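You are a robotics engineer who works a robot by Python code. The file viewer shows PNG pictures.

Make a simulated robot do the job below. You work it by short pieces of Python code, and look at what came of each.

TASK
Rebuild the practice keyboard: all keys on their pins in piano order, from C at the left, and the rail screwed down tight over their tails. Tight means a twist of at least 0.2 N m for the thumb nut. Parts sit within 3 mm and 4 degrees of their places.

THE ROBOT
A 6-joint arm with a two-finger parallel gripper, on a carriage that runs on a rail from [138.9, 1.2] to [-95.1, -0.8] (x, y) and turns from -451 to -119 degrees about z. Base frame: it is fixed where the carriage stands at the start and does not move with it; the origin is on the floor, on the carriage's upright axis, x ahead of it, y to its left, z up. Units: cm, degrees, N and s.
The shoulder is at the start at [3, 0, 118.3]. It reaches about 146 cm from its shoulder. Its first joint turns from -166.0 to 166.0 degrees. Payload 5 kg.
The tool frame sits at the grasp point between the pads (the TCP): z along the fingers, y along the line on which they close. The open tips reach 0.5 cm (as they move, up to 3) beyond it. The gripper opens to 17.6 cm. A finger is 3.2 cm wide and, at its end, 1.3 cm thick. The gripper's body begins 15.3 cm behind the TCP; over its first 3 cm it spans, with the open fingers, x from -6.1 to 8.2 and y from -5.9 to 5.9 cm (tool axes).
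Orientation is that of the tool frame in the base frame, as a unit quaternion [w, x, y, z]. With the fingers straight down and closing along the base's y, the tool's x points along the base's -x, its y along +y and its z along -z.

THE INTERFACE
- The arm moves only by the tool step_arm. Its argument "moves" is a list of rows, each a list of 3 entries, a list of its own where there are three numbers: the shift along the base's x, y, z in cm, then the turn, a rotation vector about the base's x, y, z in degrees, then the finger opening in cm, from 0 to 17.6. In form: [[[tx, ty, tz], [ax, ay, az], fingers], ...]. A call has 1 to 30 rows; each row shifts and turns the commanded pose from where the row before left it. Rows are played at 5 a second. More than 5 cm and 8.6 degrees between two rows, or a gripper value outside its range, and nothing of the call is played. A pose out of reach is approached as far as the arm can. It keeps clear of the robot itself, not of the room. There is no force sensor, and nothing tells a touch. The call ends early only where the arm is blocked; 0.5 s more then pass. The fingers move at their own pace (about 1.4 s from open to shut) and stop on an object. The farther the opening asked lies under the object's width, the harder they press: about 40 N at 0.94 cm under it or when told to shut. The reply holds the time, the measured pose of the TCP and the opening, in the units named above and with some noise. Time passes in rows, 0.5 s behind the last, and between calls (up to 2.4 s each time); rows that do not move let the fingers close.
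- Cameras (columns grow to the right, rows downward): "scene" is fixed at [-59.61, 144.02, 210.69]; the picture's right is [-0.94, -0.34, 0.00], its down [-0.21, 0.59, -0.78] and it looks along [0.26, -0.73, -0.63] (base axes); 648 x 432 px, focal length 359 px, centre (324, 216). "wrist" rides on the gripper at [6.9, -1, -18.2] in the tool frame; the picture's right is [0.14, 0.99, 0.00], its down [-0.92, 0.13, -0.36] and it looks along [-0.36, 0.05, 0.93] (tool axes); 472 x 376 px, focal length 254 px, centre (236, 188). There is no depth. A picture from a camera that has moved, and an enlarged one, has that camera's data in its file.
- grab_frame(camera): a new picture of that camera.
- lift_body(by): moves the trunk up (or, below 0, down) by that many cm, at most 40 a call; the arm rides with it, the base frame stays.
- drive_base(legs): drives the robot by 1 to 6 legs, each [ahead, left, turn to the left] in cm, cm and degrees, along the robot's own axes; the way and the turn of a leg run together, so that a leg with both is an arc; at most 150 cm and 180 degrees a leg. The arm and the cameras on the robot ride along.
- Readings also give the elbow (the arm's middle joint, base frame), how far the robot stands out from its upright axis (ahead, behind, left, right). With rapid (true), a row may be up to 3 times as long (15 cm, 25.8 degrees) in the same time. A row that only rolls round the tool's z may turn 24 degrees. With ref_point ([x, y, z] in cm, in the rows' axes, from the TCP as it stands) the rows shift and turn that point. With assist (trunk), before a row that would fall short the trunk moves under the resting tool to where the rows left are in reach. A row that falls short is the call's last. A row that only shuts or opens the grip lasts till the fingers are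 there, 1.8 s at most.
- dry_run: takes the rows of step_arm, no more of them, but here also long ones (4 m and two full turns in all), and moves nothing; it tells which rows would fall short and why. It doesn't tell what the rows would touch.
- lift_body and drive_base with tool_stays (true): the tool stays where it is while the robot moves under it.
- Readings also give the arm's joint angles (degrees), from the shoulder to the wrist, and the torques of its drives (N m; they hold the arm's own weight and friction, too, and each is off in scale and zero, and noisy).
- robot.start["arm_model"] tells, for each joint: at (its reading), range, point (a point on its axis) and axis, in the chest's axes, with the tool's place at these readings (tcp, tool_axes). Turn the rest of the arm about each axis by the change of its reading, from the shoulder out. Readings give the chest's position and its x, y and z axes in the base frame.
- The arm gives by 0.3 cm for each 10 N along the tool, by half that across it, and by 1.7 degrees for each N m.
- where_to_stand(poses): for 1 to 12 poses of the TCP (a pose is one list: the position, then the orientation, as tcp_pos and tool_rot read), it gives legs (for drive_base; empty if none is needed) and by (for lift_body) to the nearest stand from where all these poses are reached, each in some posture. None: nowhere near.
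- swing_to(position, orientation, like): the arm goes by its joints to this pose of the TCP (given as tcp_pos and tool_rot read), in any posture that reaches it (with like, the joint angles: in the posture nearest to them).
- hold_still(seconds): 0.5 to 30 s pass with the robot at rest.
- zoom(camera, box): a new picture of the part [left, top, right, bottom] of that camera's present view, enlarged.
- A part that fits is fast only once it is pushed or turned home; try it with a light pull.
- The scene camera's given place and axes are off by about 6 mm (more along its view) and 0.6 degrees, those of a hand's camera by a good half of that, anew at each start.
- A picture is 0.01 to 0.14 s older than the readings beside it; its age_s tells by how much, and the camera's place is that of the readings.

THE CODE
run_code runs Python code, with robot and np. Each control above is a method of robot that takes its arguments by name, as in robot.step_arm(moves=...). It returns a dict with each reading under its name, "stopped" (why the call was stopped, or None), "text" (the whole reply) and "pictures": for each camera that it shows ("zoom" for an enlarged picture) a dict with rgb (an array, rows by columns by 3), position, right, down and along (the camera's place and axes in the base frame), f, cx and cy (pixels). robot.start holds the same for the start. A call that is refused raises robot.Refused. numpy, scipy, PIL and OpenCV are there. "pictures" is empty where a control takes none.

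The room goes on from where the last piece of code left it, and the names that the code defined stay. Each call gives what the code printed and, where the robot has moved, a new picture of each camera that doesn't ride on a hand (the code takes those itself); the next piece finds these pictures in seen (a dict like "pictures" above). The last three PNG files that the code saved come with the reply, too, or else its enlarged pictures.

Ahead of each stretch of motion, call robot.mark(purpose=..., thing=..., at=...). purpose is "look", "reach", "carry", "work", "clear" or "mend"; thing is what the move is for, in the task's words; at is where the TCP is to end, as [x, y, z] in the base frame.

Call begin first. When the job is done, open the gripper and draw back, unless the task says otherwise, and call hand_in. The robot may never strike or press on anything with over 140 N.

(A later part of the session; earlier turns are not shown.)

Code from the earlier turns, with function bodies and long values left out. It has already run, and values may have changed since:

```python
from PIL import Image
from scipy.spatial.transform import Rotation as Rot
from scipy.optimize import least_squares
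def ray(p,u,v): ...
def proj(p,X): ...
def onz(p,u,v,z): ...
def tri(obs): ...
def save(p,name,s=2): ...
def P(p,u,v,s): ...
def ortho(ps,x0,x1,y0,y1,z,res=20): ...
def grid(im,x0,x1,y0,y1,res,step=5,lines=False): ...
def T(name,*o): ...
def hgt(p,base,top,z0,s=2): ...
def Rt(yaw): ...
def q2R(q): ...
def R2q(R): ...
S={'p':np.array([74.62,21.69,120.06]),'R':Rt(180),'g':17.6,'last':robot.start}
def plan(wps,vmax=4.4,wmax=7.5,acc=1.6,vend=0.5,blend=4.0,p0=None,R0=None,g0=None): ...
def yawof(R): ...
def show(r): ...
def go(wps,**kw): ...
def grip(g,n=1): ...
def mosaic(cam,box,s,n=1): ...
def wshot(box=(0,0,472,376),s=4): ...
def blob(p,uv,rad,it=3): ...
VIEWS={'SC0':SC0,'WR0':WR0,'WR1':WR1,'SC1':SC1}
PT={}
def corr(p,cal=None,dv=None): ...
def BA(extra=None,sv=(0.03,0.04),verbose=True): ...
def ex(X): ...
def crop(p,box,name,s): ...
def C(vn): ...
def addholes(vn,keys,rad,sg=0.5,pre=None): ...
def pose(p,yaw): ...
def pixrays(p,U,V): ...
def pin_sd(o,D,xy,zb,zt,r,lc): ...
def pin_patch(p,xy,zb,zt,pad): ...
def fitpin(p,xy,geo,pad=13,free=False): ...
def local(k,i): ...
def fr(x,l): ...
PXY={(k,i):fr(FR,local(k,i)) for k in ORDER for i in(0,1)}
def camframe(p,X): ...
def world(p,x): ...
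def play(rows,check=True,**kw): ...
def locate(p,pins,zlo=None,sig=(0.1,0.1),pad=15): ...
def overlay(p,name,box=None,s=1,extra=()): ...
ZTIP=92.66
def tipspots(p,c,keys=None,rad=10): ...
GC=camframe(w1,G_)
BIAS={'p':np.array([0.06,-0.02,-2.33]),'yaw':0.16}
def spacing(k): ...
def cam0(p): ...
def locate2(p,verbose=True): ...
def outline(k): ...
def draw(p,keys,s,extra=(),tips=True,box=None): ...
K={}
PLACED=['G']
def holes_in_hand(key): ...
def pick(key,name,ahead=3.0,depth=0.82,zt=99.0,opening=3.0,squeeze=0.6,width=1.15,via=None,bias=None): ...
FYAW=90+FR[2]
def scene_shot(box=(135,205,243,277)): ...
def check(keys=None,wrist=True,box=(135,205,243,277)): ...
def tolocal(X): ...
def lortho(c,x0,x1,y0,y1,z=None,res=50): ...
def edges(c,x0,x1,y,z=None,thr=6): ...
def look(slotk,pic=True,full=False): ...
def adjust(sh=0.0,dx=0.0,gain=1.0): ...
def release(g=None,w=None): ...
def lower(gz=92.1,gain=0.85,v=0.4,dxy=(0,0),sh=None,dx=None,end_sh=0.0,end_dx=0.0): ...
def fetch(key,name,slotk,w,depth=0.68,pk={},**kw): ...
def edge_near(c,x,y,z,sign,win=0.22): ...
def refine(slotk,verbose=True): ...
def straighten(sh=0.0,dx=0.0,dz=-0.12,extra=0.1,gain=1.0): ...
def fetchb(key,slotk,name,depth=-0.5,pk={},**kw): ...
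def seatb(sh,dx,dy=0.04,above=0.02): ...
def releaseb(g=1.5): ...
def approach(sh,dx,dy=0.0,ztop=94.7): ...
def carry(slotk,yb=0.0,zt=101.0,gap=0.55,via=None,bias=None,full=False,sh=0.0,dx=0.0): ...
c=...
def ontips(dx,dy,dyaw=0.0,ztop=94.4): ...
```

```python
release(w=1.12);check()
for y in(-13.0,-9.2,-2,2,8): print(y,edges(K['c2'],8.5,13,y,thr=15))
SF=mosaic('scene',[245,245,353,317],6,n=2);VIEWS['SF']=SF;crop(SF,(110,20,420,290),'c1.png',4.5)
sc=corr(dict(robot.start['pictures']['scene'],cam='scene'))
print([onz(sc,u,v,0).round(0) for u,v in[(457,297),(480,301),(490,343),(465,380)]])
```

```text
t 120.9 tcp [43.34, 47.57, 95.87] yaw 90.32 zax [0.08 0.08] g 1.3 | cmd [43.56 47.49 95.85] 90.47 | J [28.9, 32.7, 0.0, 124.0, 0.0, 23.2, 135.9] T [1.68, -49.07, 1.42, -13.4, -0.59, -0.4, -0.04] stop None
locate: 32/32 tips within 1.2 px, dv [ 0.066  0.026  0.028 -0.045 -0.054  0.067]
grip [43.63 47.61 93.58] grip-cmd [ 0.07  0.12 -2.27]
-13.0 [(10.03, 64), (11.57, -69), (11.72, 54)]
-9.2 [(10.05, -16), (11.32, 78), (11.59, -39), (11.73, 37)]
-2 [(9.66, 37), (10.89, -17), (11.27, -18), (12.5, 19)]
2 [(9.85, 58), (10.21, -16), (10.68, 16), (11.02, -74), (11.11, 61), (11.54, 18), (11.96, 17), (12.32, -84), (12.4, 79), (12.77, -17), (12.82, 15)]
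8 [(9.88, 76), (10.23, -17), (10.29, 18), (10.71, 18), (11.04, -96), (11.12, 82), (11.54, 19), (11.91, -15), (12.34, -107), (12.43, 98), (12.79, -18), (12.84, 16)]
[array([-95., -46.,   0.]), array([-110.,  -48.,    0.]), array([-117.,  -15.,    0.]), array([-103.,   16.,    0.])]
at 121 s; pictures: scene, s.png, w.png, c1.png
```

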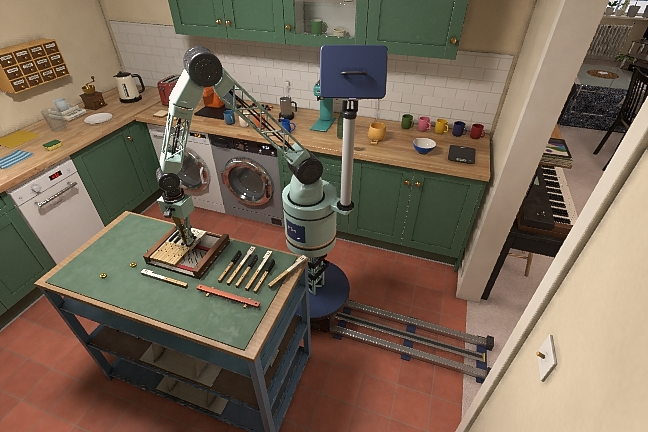

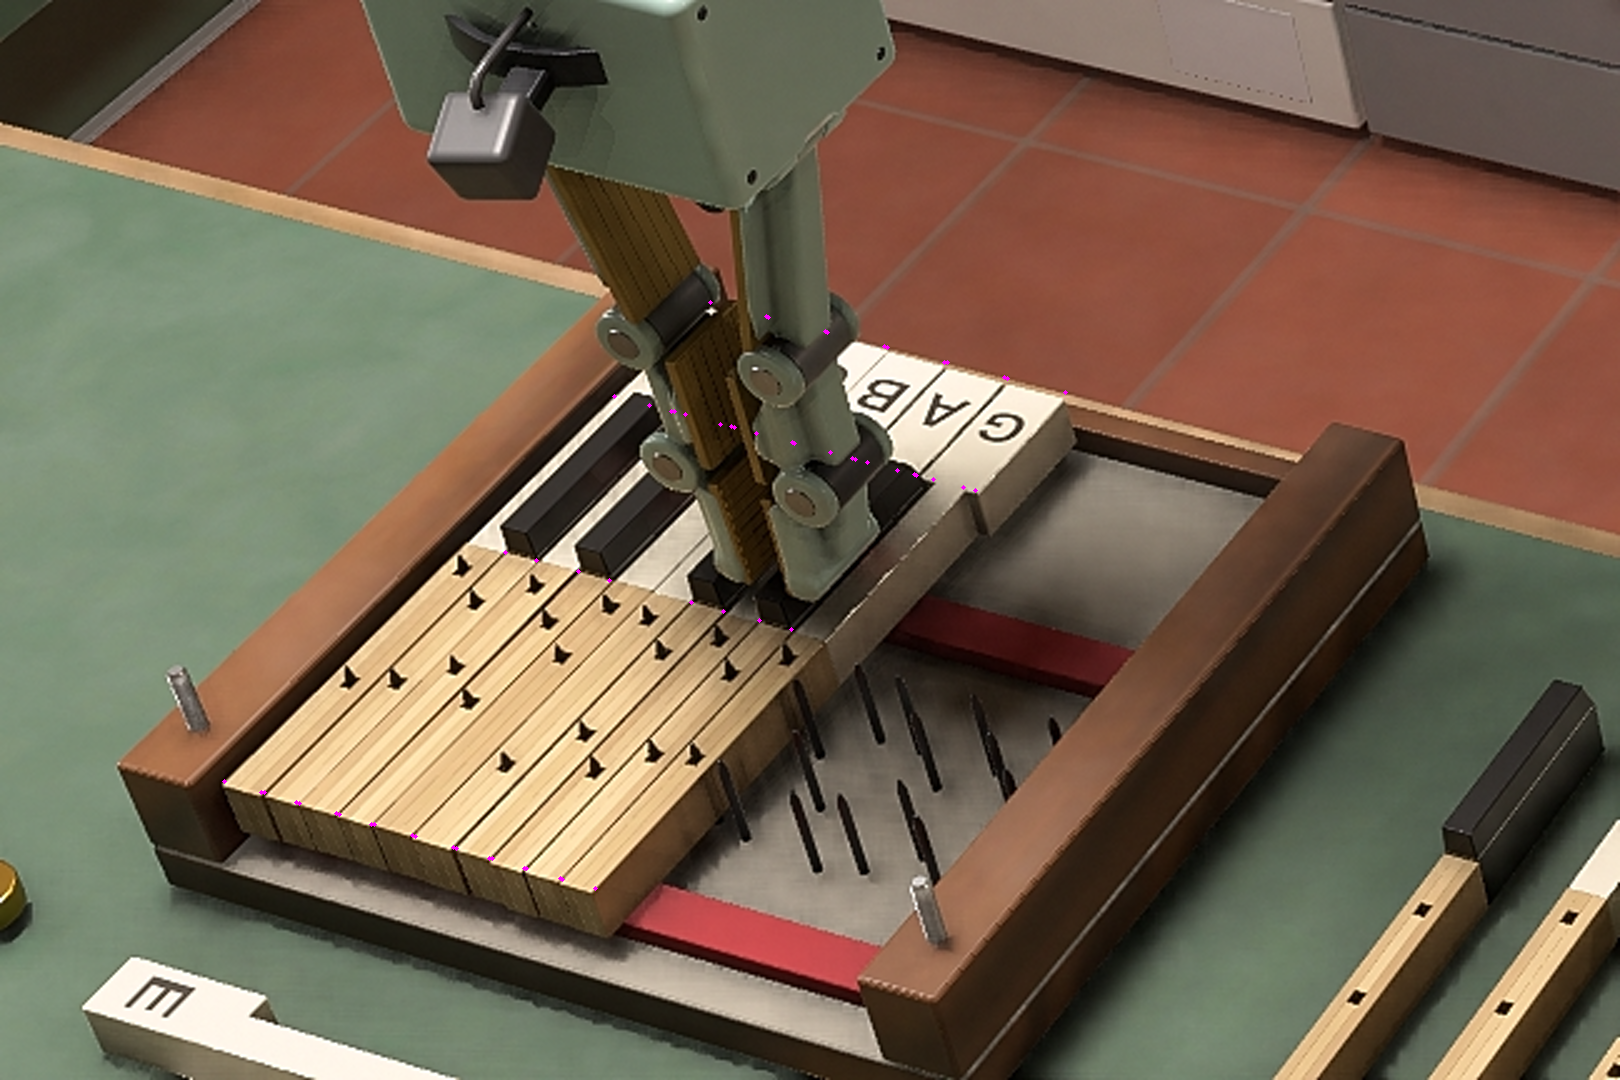

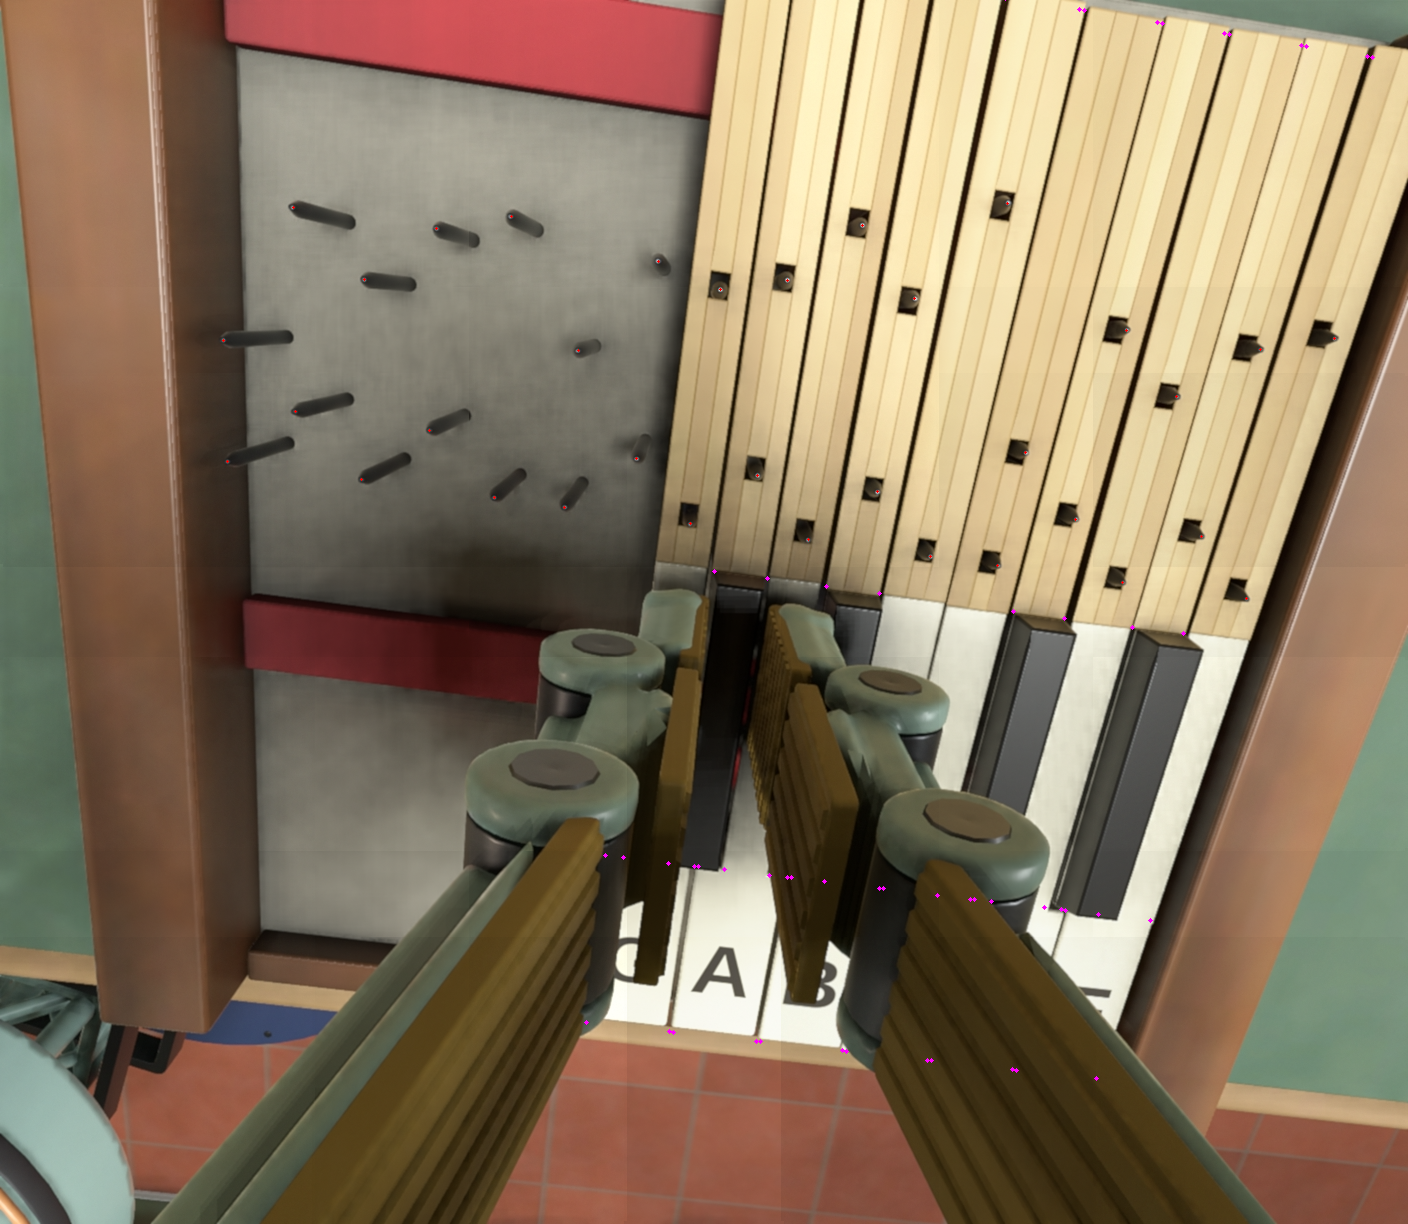

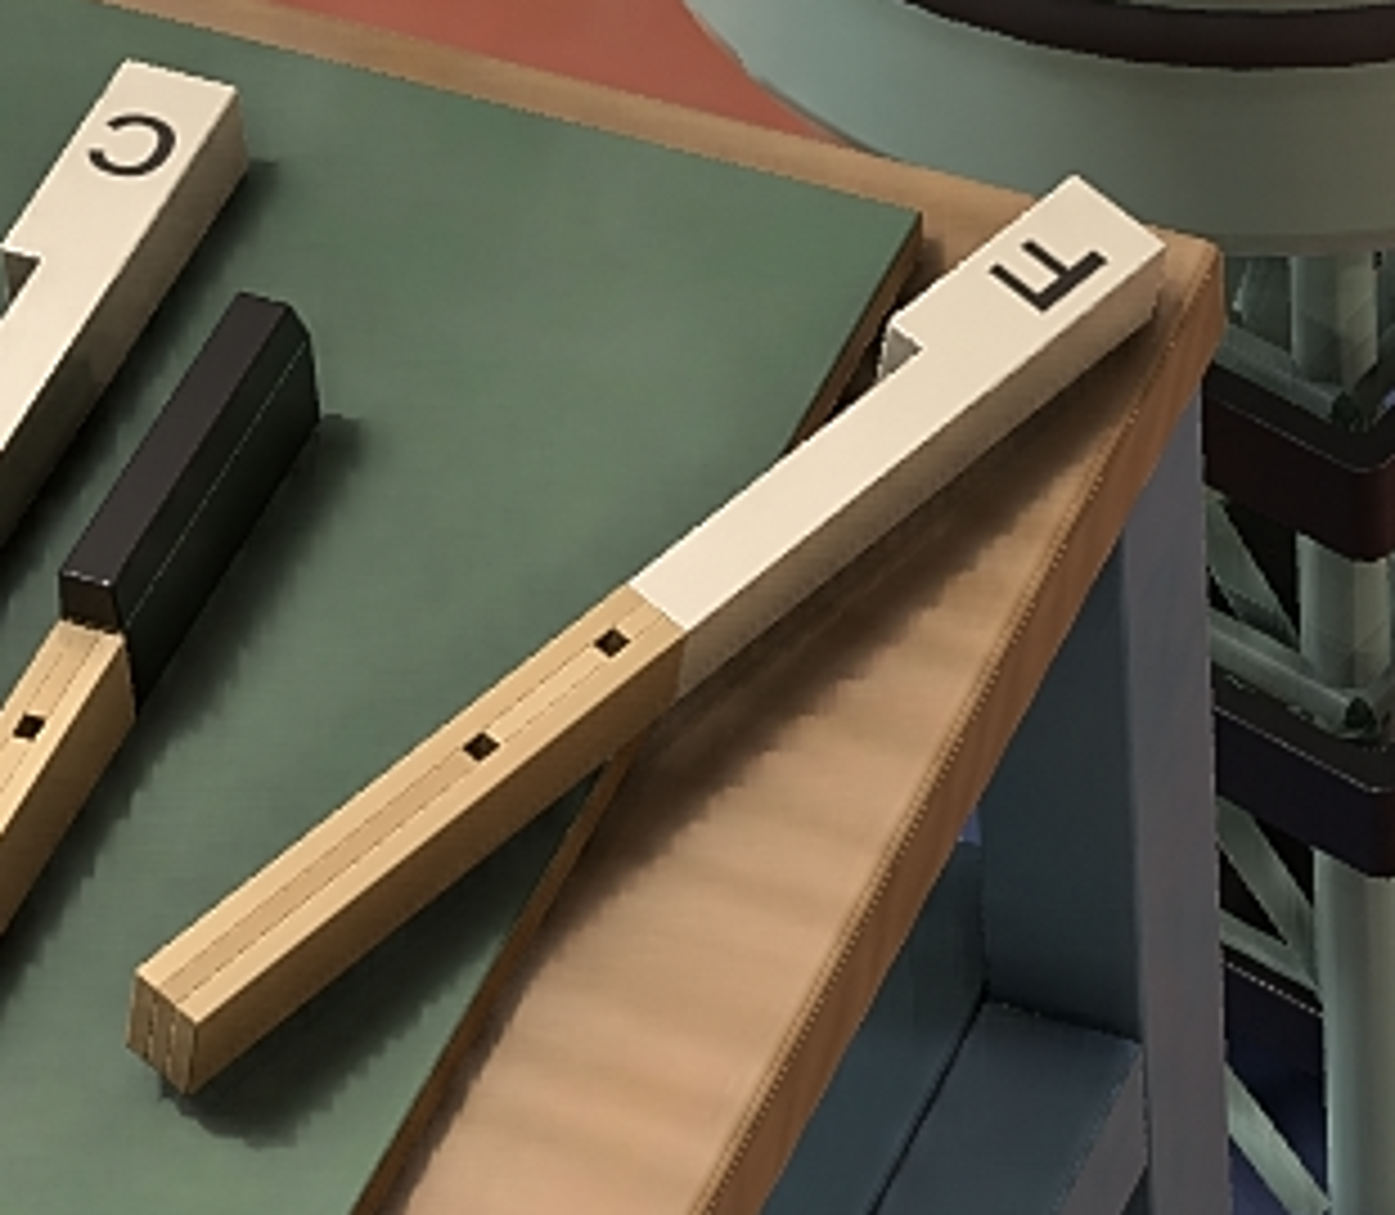

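```python
sf=corr(SF)
FM=np.array([(-.7,-13.55,0),(1.54,-13.55,0),(1.54,-8.55,0),(.7,-8.55,0),(-.7,-1.1,0),(.7,-1.1,0),(0,0,0),(0,3.15,0),(-.7,10.35,0),(.7,10.35,0),(-.7,10.35,-2),(.7,10.35,-2),(-.7,-13.55,-2)])
FU=np.array([(1166,243),(1075,175),(890,318),(921,347),(686,632),(630,587),(610,642),(481,745),(196,1021),(138,971),(189,1097),(128,1045),(1153,312)])/4.5+[110,20]
def Fw(x,M): return Rot.from_euler('ZXY',x[3:],degrees=True).apply(M)+x[:3]
s=least_squares(lambda x:np.r_[((proj(sf,Fw(x,FM))-FU)/0.5).ravel(),(Fw(x,FM)[-1,2]-86.35)/0.05],[-6.3,45.8,89.3,-21,3,-10])
FX=s.x;print(FX.round(2),np.abs(s.fun).max().round(2),np.sqrt(np.diag(np.linalg.inv(s.jac.T@s.jac))).round(2));print(Fw(FX,FM).round(2))
print('mat edge',onz(sf,110+920/4.5,20+212/4.5,87.25),onz(sf,110+360/4.5,20+1210/4.5,87.25),'table corner',onz(sf,110+1215/4.5,20+243/4.5,86.35))
```

```text
[ -6.09  45.85  89.23 -18.48   3.37 -10.2 ] 2.21 [0.03 0.05 0.07 0.1  0.13 0.68]
[[-11.03  33.25  88.31]
 [ -8.94  32.53  88.7 ]
 [ -7.36  37.26  89.  ]
 [ -8.14  37.53  88.85]
 [ -7.09  45.04  89.04]
 [ -5.79  44.59  89.29]
 [ -6.09  45.85  89.23]
 [ -5.09  48.83  89.41]
 [ -3.47  55.88  89.71]
 [ -2.16  55.43  89.96]
 [ -3.09  55.87  87.75]
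 [ -1.79  55.42  88.  ]
 [-10.66  33.25  86.34]]
mat edge [-6.14899579 33.08107222 87.25      ] [-6.45812709 56.66982476 87.25      ] table corner [-11.01387849  31.20622693  86.35      ]
at 121 s; pictures: none, as the robot has not moved
```

```python
AM=robot.start['arm_model']
def FK(q):
    R=np.eye(3);t=np.zeros(3)
    for i in range(7):
        a=np.array(AM['axis'][i],float)
        if np.linalg.norm(a)<0.5: continue
        Ri=Rot.from_rotvec(a/np.linalg.norm(a)*np.radians(q[i]-AM['at'][i])).as_matrix();p=np.array(AM['point'][i])
        t=t+R@(p-Ri@p);R=R@Ri
    return R@np.array(AM['tcp'])+t,R@np.array(AM['tool_axes']).T
def IK(p,Rw,bx,head=75.2,dz=0,q0=(20,35,0,120,0,25,140)):
    Rc=Rot.from_euler('z',head,degrees=True).as_matrix();pl=Rc.T@(np.array(p)-[bx,bx*0.0085,118.23+dz]);Rl=Rc.T@Rw
    def f(x):
        a,b_=FK(np.r_[x[:2],0,x[2:]]);return np.r_[a-pl,30*Rot.from_matrix(b_@Rl.T).as_rotvec()]
    s=least_squares(f,np.r_[q0[:2],q0[3:]]);return s.x.round(1),round(float(np.abs(s.fun).max()),2)
print(IK([43.34,47.57,95.87],Rt(90.3),0))
RK=Rot.from_euler('ZXY',FX[3:],degrees=True).as_matrix();RF=RK@Rt(90)
gF=Fw(FX,np.array([0,-3.0,-0.7]));tF=gF-RF[:,2]*2.27-[0.22,0,0];print(gF,tF)
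for bx,dz in[(-36,0),(-42,0),(-42,-12),(-48,0),(-48,-12)]:
    print(bx,dz,'F',IK(tF,RF,bx,dz=dz),'hover',IK(tF-RF[:,2]*6,RF,bx,dz=dz),'E1',IK([44.7,67.3,91],Rt(180.5),bx,dz=dz,q0=(30,60,0,60,0,50,40)),'k6',IK([2,46.7,92],Rt(90.5),bx,dz=dz))
```

```text
(array([ 28.8,  32.6, 123.9,  -0. ,  23.5, 136.1]), 0.0)
[-6.90809132 43.01067135 88.36364946] [-7.55109008 43.01340845 90.59388814]
-36 0 F (array([ 13.2,  33.2, 144.4,  74.7,  -9.9,  95.9]), 0.0) hover (array([ 11.9,  25.9, 143.8, -60.5,  11.1, 231.7]), 0.0) E1 (array([36.2, 62.8, 57.1,  0. , 60. , 38.5]), 0.0) k6 (array([ 25.4,  34.4, 129.6,  -0. ,  16. , 139.3]), 0.0)
-42 0 F (array([ 19.4,  33.8, 140.6,  87.2,  -8.9,  77. ]), 0.0) hover (array([ 18.3,  27. , 140.2, -52.5,  11.4, 217.3]), 0.0) E1 (array([38.2, 68.9, 42.7,  0. , 68.4, 36.5]), 0.0) k6 (array([ 29.6,  36. , 124.5,  -0. ,  19.5, 135.1]), 0.0)
-42 -12 F (array([ 19.4,  20.8, 137.4, -30. ,  18. , 193. ]), 0.0) hover (array([ 18.3,  14.9, 135.3, -21.4,  25.4, 184.8]), 0.0) E1 (array([38.2, 64.8, 37.4,  0. , 77.8, 36.5]), 0.0) k6 (array([ 29.6,  26.2, 121.3,  -0. ,  32.5, 135.1]), 0.0)
-48 0 F (array([ 24.7,  34.7, 136.2, -74.9,   8.6, 233.5]), 0.0) hover (array([ 23.8,  28.3, 135.9, -43.3,  12.3, 202.3]), 0.0) E1 (array([40. , 82.9,  9.4,  0. , 87.4, 34.7]), 0.11) k6 (array([ 33.3,  37.9, 118.8,  -0. ,  23.3, 131.4]), 0.0)
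-48 -12 F (array([ 24.7,  22.7, 133.1, -26.2,  19.1, 183.6]), 0.0) hover (array([ 23.8,  17.2, 131.3, -19.4,  26.1, 177.3]), 0.0) E1 (array([40. , 76.8,  9.4,  0. , 92.2, 34.7]), 0.6) k6 (array([ 33.3,  28.8, 115.8,  -0. ,  35.5, 131.4]), 0.0)
at 121 s; pictures: none, as the robot has not moved
```

```python
for bx,dz in[(-50,-15),(-54,-15),(-58,-15),(-62,-15),(-66,-15)]:
    print(bx,dz,'F',IK(tF,RF,bx,dz=dz),'hover',IK(tF-RF[:,2]*6,RF,bx,dz=dz),'slot',IK([39.6,47.4,101],Rt(90.5),bx,dz=dz,q0=(30,60,0,60,0,50,120)))
for bx,dz in[(-8,-15),(-12,-15)]:
    print(bx,'k6',IK([2,46.7,92],Rt(90.5),bx,dz=dz),'nut',IK([69.7,75,92],Rt(135),bx,dz=dz,q0=(30,60,0,60,0,50,90)),'rail',IK([11.5,66,92],Rt(180.5),bx,dz=dz))
print(IK([43.3,47.5,105],Rt(90.5),0,dz=-15))
z=robot.zoom(camera='scene',box=[270,20,648,432]);save(z['pictures']['zoom'],'c1.png',2)
```

```text
-50 -15 F (array([ 26.4,  20.8, 130.4, -21. ,  23.1, 176.6]), 0.0) hover (array([ 25.5,  15.6, 128.3, -16.5,  30.2, 172.4]), 0.0) slot (array([ 48.4,  50.2,  53.8,   0. ,  76. , 116.3]), 0.0)
-54 -15 F (array([ 29.4,  22.4, 127.1, -19.2,  24.2, 171.7]), 0.0) hover (array([ 28.6,  17.4, 125.2, -15.4,  30.9, 168.2]), 0.0) slot (array([ 49.4,  55.3,  42.9,   0. ,  81.8, 115.3]), 0.0)
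-58 -15 F (array([ 32.1,  24.1, 123.7, -17.4,  25.4, 167.1]), 0.0) hover (array([ 31.4,  19.3, 121.9, -14.2,  31.8, 164.3]), 0.0) slot (array([ 50.3,  62.8,  26.1,   0. ,  91.1, 114.4]), 0.0)
-62 -15 F (array([ 34.6,  25.9, 120. , -15.7,  26.9, 162.9]), 0.0) hover (array([ 33.9,  21.3, 118.3, -13.1,  33. , 160.6]), 0.0) slot (array([ 51.1,  70.1,   9.4,   0. ,  98.2, 113.6]), 0.92)
-66 -15 F (array([ 36.9,  27.7, 116.1, -14.1,  28.5, 159.1]), 0.0) hover (array([ 36.2,  23.3, 114.5, -12.1,  34.4, 157.3]), 0.0) slot (array([ 51.9,  70.4,   9.4,   0. ,  94.5, 112.8]), 2.32)
-8 k6 (array([ -2.9,  13.6, 139.7,  -0. ,  26.7, 167.6]), 0.0) nut (array([32. , 60.3, 42.8,  0. , 77. , 88.2]), 0.0) rail (array([  1.7,  26.6, 114.9,  -0. ,  38.5,  73. ]), 0.0)
-12 k6 (array([  2. ,  14.2, 138.6,  -0. ,  27.2, 162.7]), 0.0) nut (array([33.5, 66.1, 29.6,  0. , 84.4, 86.7]), 0.0) rail (array([  5. ,  27.4, 113.3,  -0. ,  39.3,  69.7]), 0.0)
(array([ 28.8,  16. , 113. ,   0. ,  51. , 135.9]), 0.0)
at 121 s; pictures: c1.png
```

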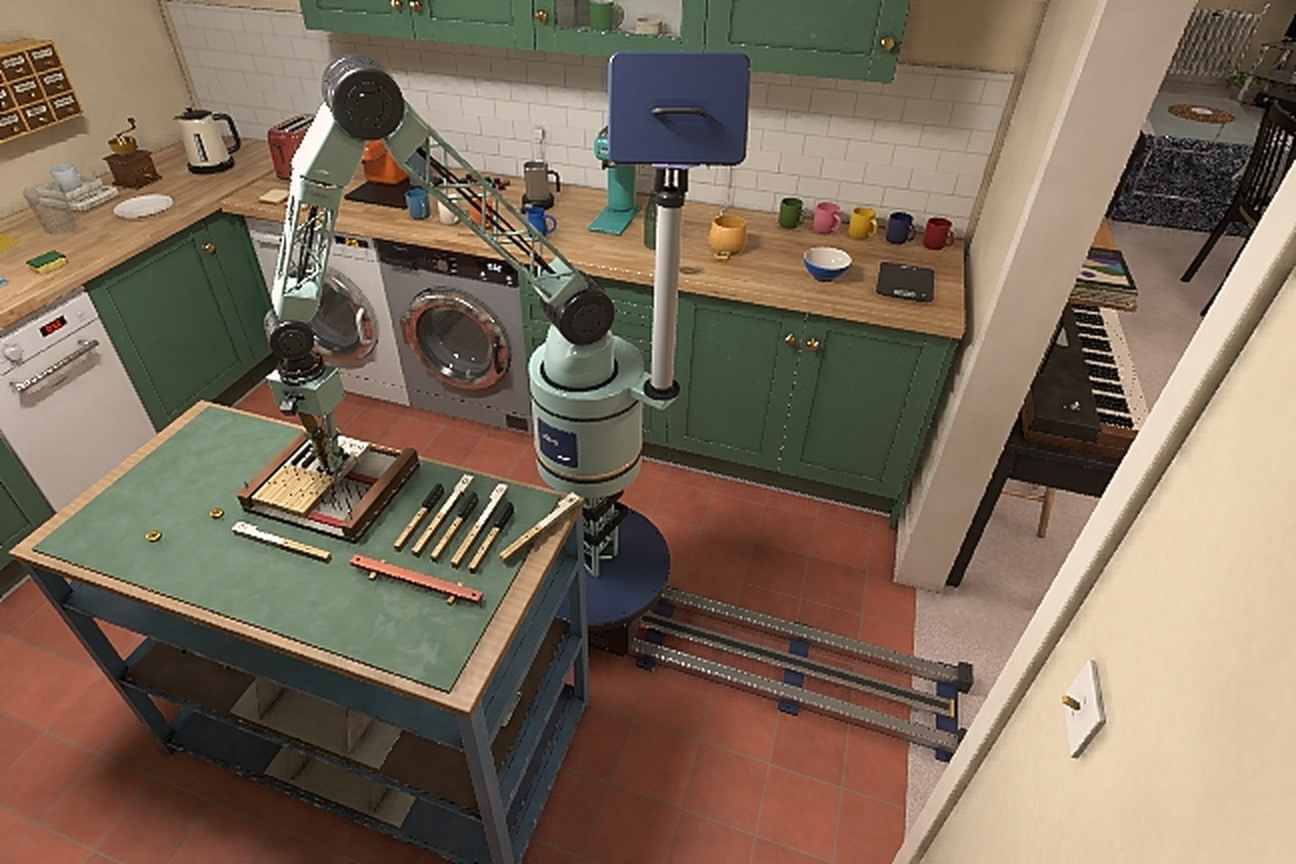

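```python
def ride(dx,**kw):
    r0=S['last'];a=np.array(r0['chest axes']);d=np.array([dx,dx*0.0085,0])
    r=robot.drive_base(legs=[[float(a[0]@d),float(a[1]@d),0]],**kw);print(r['text']);resync(r0,r);return r
def resync(r0,r):
    S['p']=np.array(r['tcp_pos'])+[0.11,0.0,0.06];S['last']=r
    dy=np.degrees(np.arctan2(r['chest axes'][0][1],r['chest axes'][0][0])-np.arctan2(r0['chest axes'][0][1],r0['chest axes'][0][0]))
    S['R']=Rot.from_euler('z',dy,degrees=True).as_matrix()@S['R'];print('heading change %.2f'%dy)
    if r['stopped']: raise RuntimeError(r['stopped'])
robot.mark(purpose='reach',thing='F key',at=[float(x) for x in tF.round(1)])
go([(S['p']+[0,0,2.5],None,None),(S['p']+[0,0,6],None,3.2)])
r0=S['last'];r=robot.lift_body(by=-15,tool_stays=True);resync(r0,r);show(r)
ride(-58)
hov=tF-RF[:,2]*4.5+[0.1,0,0.1]
rows=plan([(hov+[0,0,2],RF,None),(hov,None,None,1.2)])
print(robot.dry_run(moves=rows)['text'])
```

```text
t 122.2 tcp [43.38, 47.53, 101.89] yaw 90.32 zax [ 0.08 -0.08] g 3.21 | cmd [ 43.56  47.49 101.85] 90.47 | J [28.8, 27.8, 0.0, 122.2, -0.4, 30.1, 136.5] T [-1.39, -44.55, 1.0, -16.05, -0.6, -0.39, -0.33] stop None
heading change 0.00
t 125.0 tcp [43.41, 47.54, 101.9] yaw 90.32 zax [ 0.08 -0.08] g 3.21 | cmd [ 43.52  47.54 101.96] 90.47 | J [28.8, 17.8, 0.0, 114.9, -0.3, 47.3, 136.3] T [0.29, -39.73, 0.44, -20.2, -0.67, -0.27, -0.25] stop None
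time_s: 128.4
tcp_pos: [-15.1, 47.03, 101.88]
tool_rot: [0.002, 0.704, 0.71, 0.0]
gripper_width: 3.21
joint angles: [28.7, 17.8, 0.0, 115.0, -0.4, 47.2, 136.4]
joint torques: [0.12, -39.06, 1.35, -20.94, -0.46, -0.39, -0.19]
elbow: [-41.1, 19.89, 163.78]
trunk travel left (down, up): [-0.1, 34.9]
robot x, y, heading: [-58.47, -0.57, 75.3]
stands out: [70.1, 28.5, 61.3, 216.1]
chest position: [-58.37, -0.63, 103.34]
chest axes: [[0.2511, 0.968, 0.0001], [-0.968, 0.2511, 0.0], [0.0, -0.0001, 1.0]]
heading change 0.20
every row is in reach
at 128 s; pictures: scene
```

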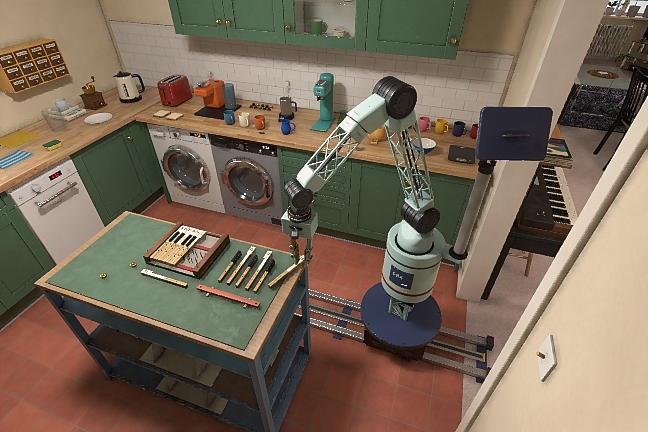

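```python
r=play(rows)
WF=wshot((60,0,412,330),4);VIEWS['WF']=WF
def cam0(p):
    c=corr(p);R=q2R(p['q']);d=(p['tcp']+[0.22,0,0]+R[:,2]*2.27-world(c,GC))*0.8
    return np.r_[d,0,0,0]
wf=corr(WF,None,cam0(WF));print(cam0(WF))
Image.fromarray(draw(wf,[],1,extra=list(Fw(FX,FM))+[PT['k6.0'],PT['k6.1'],PT['C1.0'],PT['C1.1']],tips=False)).save('w.png')
```

```text
t 130.3 tcp [-8.43, 43.17, 95.19] yaw 71.25 zax [10.83 -0.26] g 3.21 | cmd [-8.29 43.02 95.12] 71.52 | J [31.8, 20.8, 0.0, 121.9, -15.2, 30.6, 165.3] T [-0.66, -39.97, 1.47, -17.09, -0.85, -0.88, -0.11] stop None
[ 0.01669046 -0.04501062  0.11723888  0.          0.          0.        ]
at 130 s; pictures: scene, w.png
```

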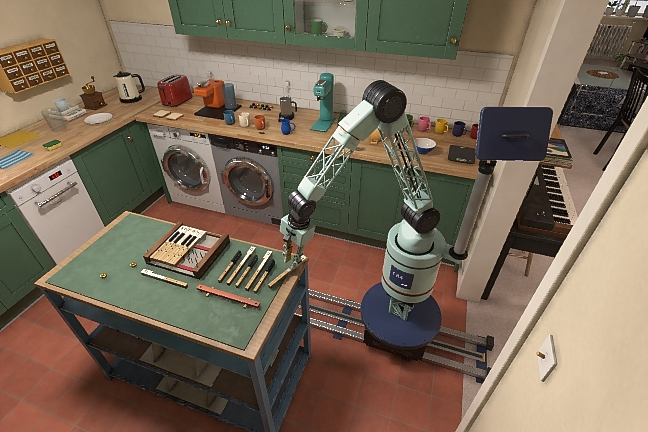

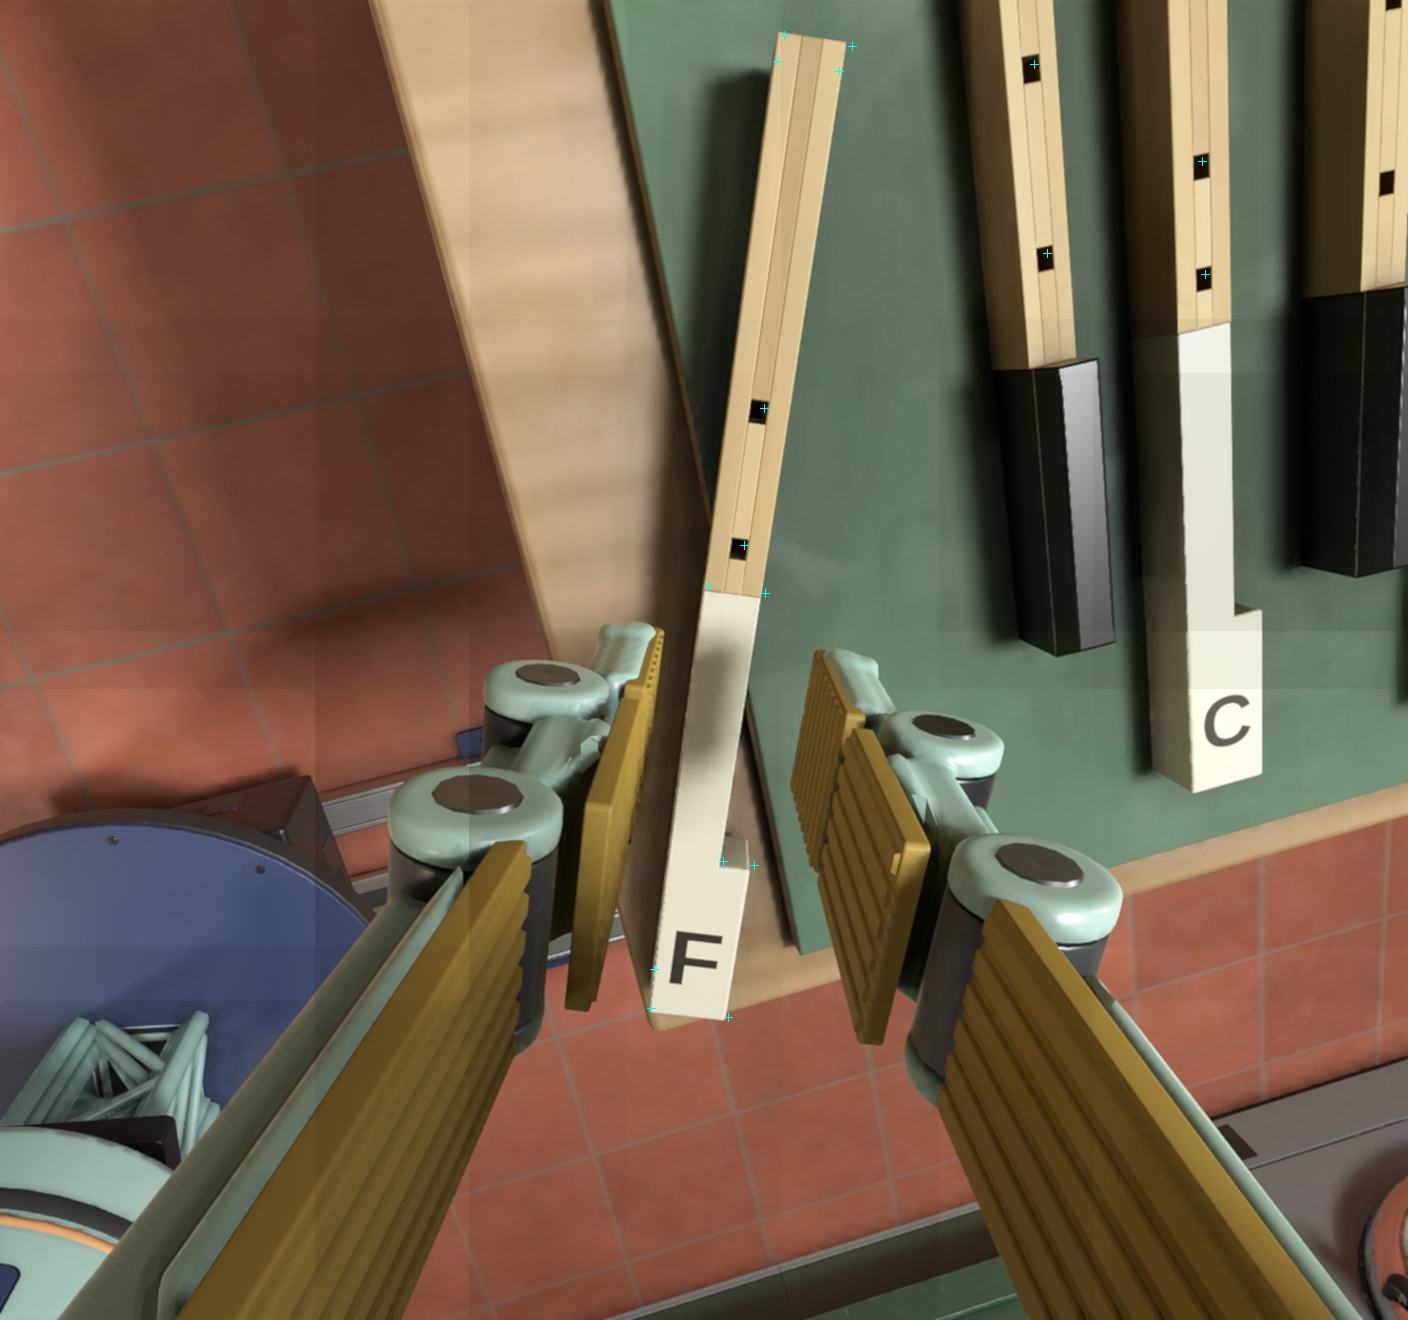

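```python
def locate_holes(p,names,rad=20,pts=None):
    x0=cam0(p);piv=world(corr(p),GC)
    def cam(x):
        c=corr(p);Rm=Rot.from_rotvec(np.radians(x[3:])).as_matrix()
        c['position']=piv+Rm@(c['position']-piv)+x[:3]
        for n in('right','down','along'): c[n]=Rm@c[n]
        return c
    X=[];uv=[]
    for n in names:
        b_=blob(p,proj(cam(x0),PT[n]),rad)
        if b_ is not None: X.append(PT[n]);uv.append(b_[0])
    X=np.array(X);uv=np.array(uv)
    s=least_squares(lambda x:np.r_[((proj(cam(x),X)-uv)/0.7).ravel(),(x-x0)/[.1,.1,.1,.08,.08,.12]],x0)
    print(len(X),'holes',(s.x-x0).round(3),np.abs(s.fun).max().round(2));return cam(s.x)
wf=locate_holes(WF,['k6.0','k6.1','C1.0','C1.1','k5.0'])
WU={0:(651,1012),1:(725,1019),2:(749,870),3:(719.5,867),4:(704,591),5:(759.5,597.5),8:(779.5,32),9:(847.5,42)}
WU[6]=blob(wf,(739,549),18)[0];WU[7]=blob(wf,(759,411),18)[0]
ii=list(WU);wu=np.array([WU[i] for i in ii]);sg=np.array([0.3 if i in(6,7) else 1.5 for i in ii])[:,None]
s=least_squares(lambda x:np.r_[((proj(sf,Fw(x,FM))-FU)/0.5).ravel(),((proj(wf,Fw(x,FM[ii]))-wu)/sg).ravel()],FX,loss='soft_l1')
FX=s.x;print(FX.round(2),np.sqrt(np.diag(np.linalg.inv(s.jac.T@s.jac))).round(2),Fw(FX,FM)[-1])
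RK=Rot.from_euler('ZXY',FX[3:],degrees=True).as_matrix()
gF=Fw(FX,np.array([0,-3.0,-0.65]));gnow=world(wf,GC);print('move',(gF-gnow).round(2),'in key axes',(RK.T@(gF-gnow)).round(2))
dR=Rot.from_matrix(RK@Rt(90.05)@q2R(WF['q']).T).as_rotvec();print(np.degrees(dR).round(2))
```

```text
5 holes [ 0.114  0.112 -0.103  0.003  0.054 -0.08 ] 1.14
[ -6.16  45.94  89.35 -18.35   3.69 -10.22] [0.01 0.01 0.03 0.08 0.14 0.7 ] [-10.68841758  33.34083698  86.38746093]
move [ 0.69 -0.18 -4.31] in key axes [-0.06 -0.23 -4.37]
[0.43 0.04 0.46]
at 130 s; pictures: none, as the robot has not moved
```

```python
PT['F.0'],PT['F.1']=Fw(FX,FM[6]),Fw(FX,FM[7])
go([(S['p']+(gF-gnow),Rot.from_rotvec(dR*0.8).as_matrix()@S['R'],None)],vmax=1.3)
grip(0.75)
K.update(key='F',name='F key',w=1.4)
c=holes_in_hand('F')
Rq=q2R(S['last']['tool_rot']);K['rel']=[Rt(90.44)@Rq.T@x for x in K['rel']];print(K['rel'])
save(wshot((130,0,350,300),4),'w.png',1)
```

```text
t 131.7 tcp [-7.82, 43.08, 90.75] yaw 71.86 zax [10.82  0.2 ] g 3.21 | cmd [-7.6  42.84 90.8 ] 71.88 | J [32.5, 24.0, 0.0, 123.9, -17.4, 24.9, 166.9] T [1.02, -43.64, 1.73, -18.62, -0.61, -0.64, -0.43] stop None
t 133.1 tcp [-7.83, 43.07, 90.75] yaw 71.86 zax [10.82  0.2 ] g 1.41 | cmd [-7.6  42.84 90.8 ] 71.88 | J [32.5, 24.0, 0.0, 123.9, -17.4, 24.9, 166.9] T [0.07, -44.41, 1.56, -14.99, -0.83, -0.83, -0.35] stop None
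F scale 0.9991 hole0-grip [0.819 2.891 0.852] yaw 71.80 moved [-0.22 -0.    0.02]
[array([-0.02573443,  3.05032613,  0.67179283]), array([-0.04620939,  6.20025837,  0.67455583])]
at 133 s; pictures: scene, w.png
```

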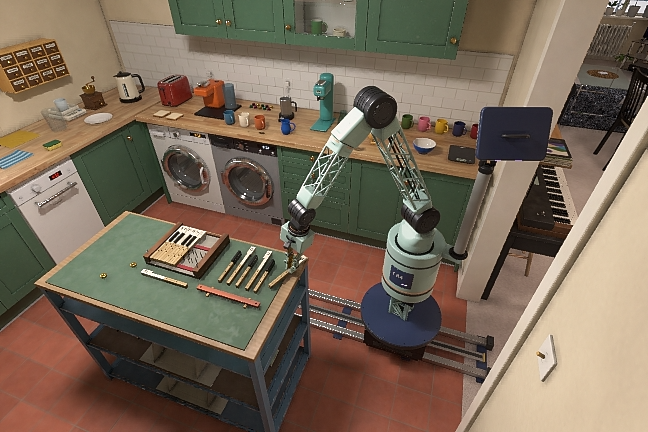

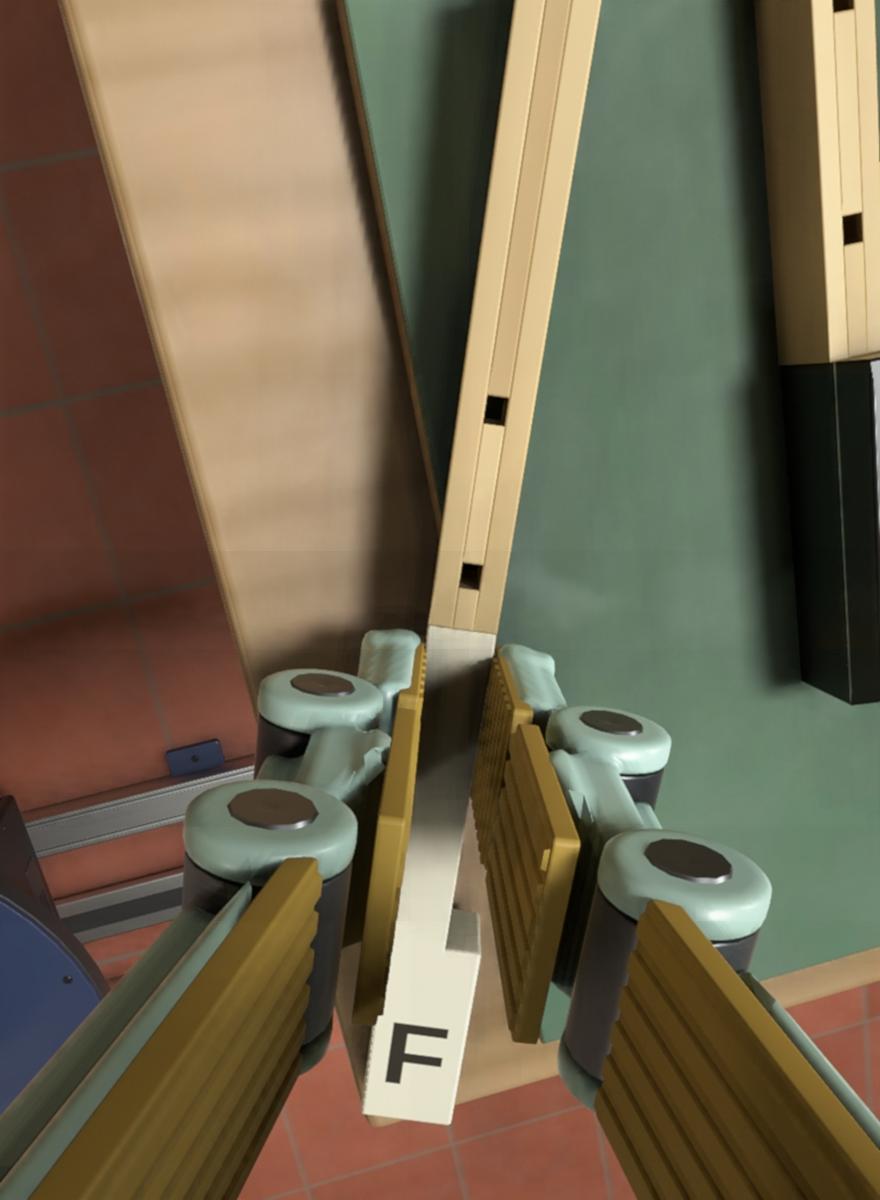

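```python
robot.mark(purpose='carry',thing='F key',at=[39.6,47.4,94.6])
go([(S['p']+[-0.4,0,3.5],None,None),([-10.0,47.3,101],90.1,None)],blend=4)
ride(49.5)
rel=K['rel'][0];sh=-0.7
tgt=np.r_[PXY['F',0]+[np.radians(sh)*1.6,0],ZTIP+0.6+2.0]-Rot.from_euler('z',sh,degrees=True).apply(rel)-BIAS['p'];print(tgt)
go([(tgt+[0,0,2.5],FYAW+sh-0.05,None),(tgt+[0,0,1.0],None,None,1.2),(tgt,None,None,0.4)],vend=0.3)
K.update(slot='F',sh=sh,dx=0.0)
c=look('F',full=True);refine('F');print(edges(c,5,10.5,-12.9,z=K['h'][0][2]))
s=scene_shot();Image.fromarray(draw(s,PLACED,2.5,tips=False,extra=K['h'])).save('s.png')
```

```text
t 135.0 tcp [-10.37, 47.54, 100.96] yaw 90.00 zax [ 0.16 -0.49] g 1.41 | cmd [-10.   47.3 101. ] 90.10 | J [31.6, 21.0, 0.0, 111.0, -0.5, 48.1, 134.3] T [0.15, -43.57, 0.9, -21.92, -0.81, -0.35, 0.02] stop None
time_s: 138.0
tcp_pos: [37.82, 47.87, 101.01]
tool_rot: [0.003, 0.708, 0.706, 0.002]
gripper_width: 1.41
joint angles: [31.5, 20.9, 0.0, 111.2, -0.6, 47.7, 134.4]
joint torques: [0.41, -42.38, 0.46, -19.55, -0.46, -0.5, -0.54]
elbow: [10.47, 21.61, 162.69]
trunk travel left (down, up): [-0.1, 34.9]
robot x, y, heading: [-9.9, -0.01, 75.4]
stands out: [67.2, 41.1, 107.7, 169.7]
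chest position: [-10.23, -0.18, 103.43]
chest axes: [[0.2523, 0.9677, 0.0001], [-0.9677, 0.2523, 0.0], [0.0, -0.0001, 1.0]]
heading change -0.08
[39.57168998 47.32589094 96.88820717]
t 139.4 tcp [39.65, 47.28, 96.71] yaw 89.27 zax [ 0.4  -0.08] g 1.41 | cmd [39.57 47.33 96.89] 89.69 | J [33.0, 23.8, 0.0, 112.5, -0.5, 43.4, 133.5] T [0.23, -45.32, 1.55, -19.3, -0.56, -0.49, -0.32] stop None
locate: 25/30 tips within 1.2 px, dv [-0.035  0.08   0.122 -0.015  0.059  0.068]
holes z 95.19 95.19 err [-0.153 -0.01 ] [-0.212 -0.01 ] yaw-frame -1.08 head off front -0.10 shoulder -0.01 grip [39.84 47.36 94.53] grip-cmd [ 0.27  0.04 -2.36] yaw-cmd -0.33
refined n=10 w=1.42 rms 0.001 err [-0.149 -0.01 ] [-0.214 -0.01 ] yaw-frame -1.18 off front -0.13 shoulder -0.03 tail 0.36
[(5.12, 6), (5.29, 14), (7.0, 41), (9.23, -62)]
at 139 s; pictures: scene, w.png, s.png
```

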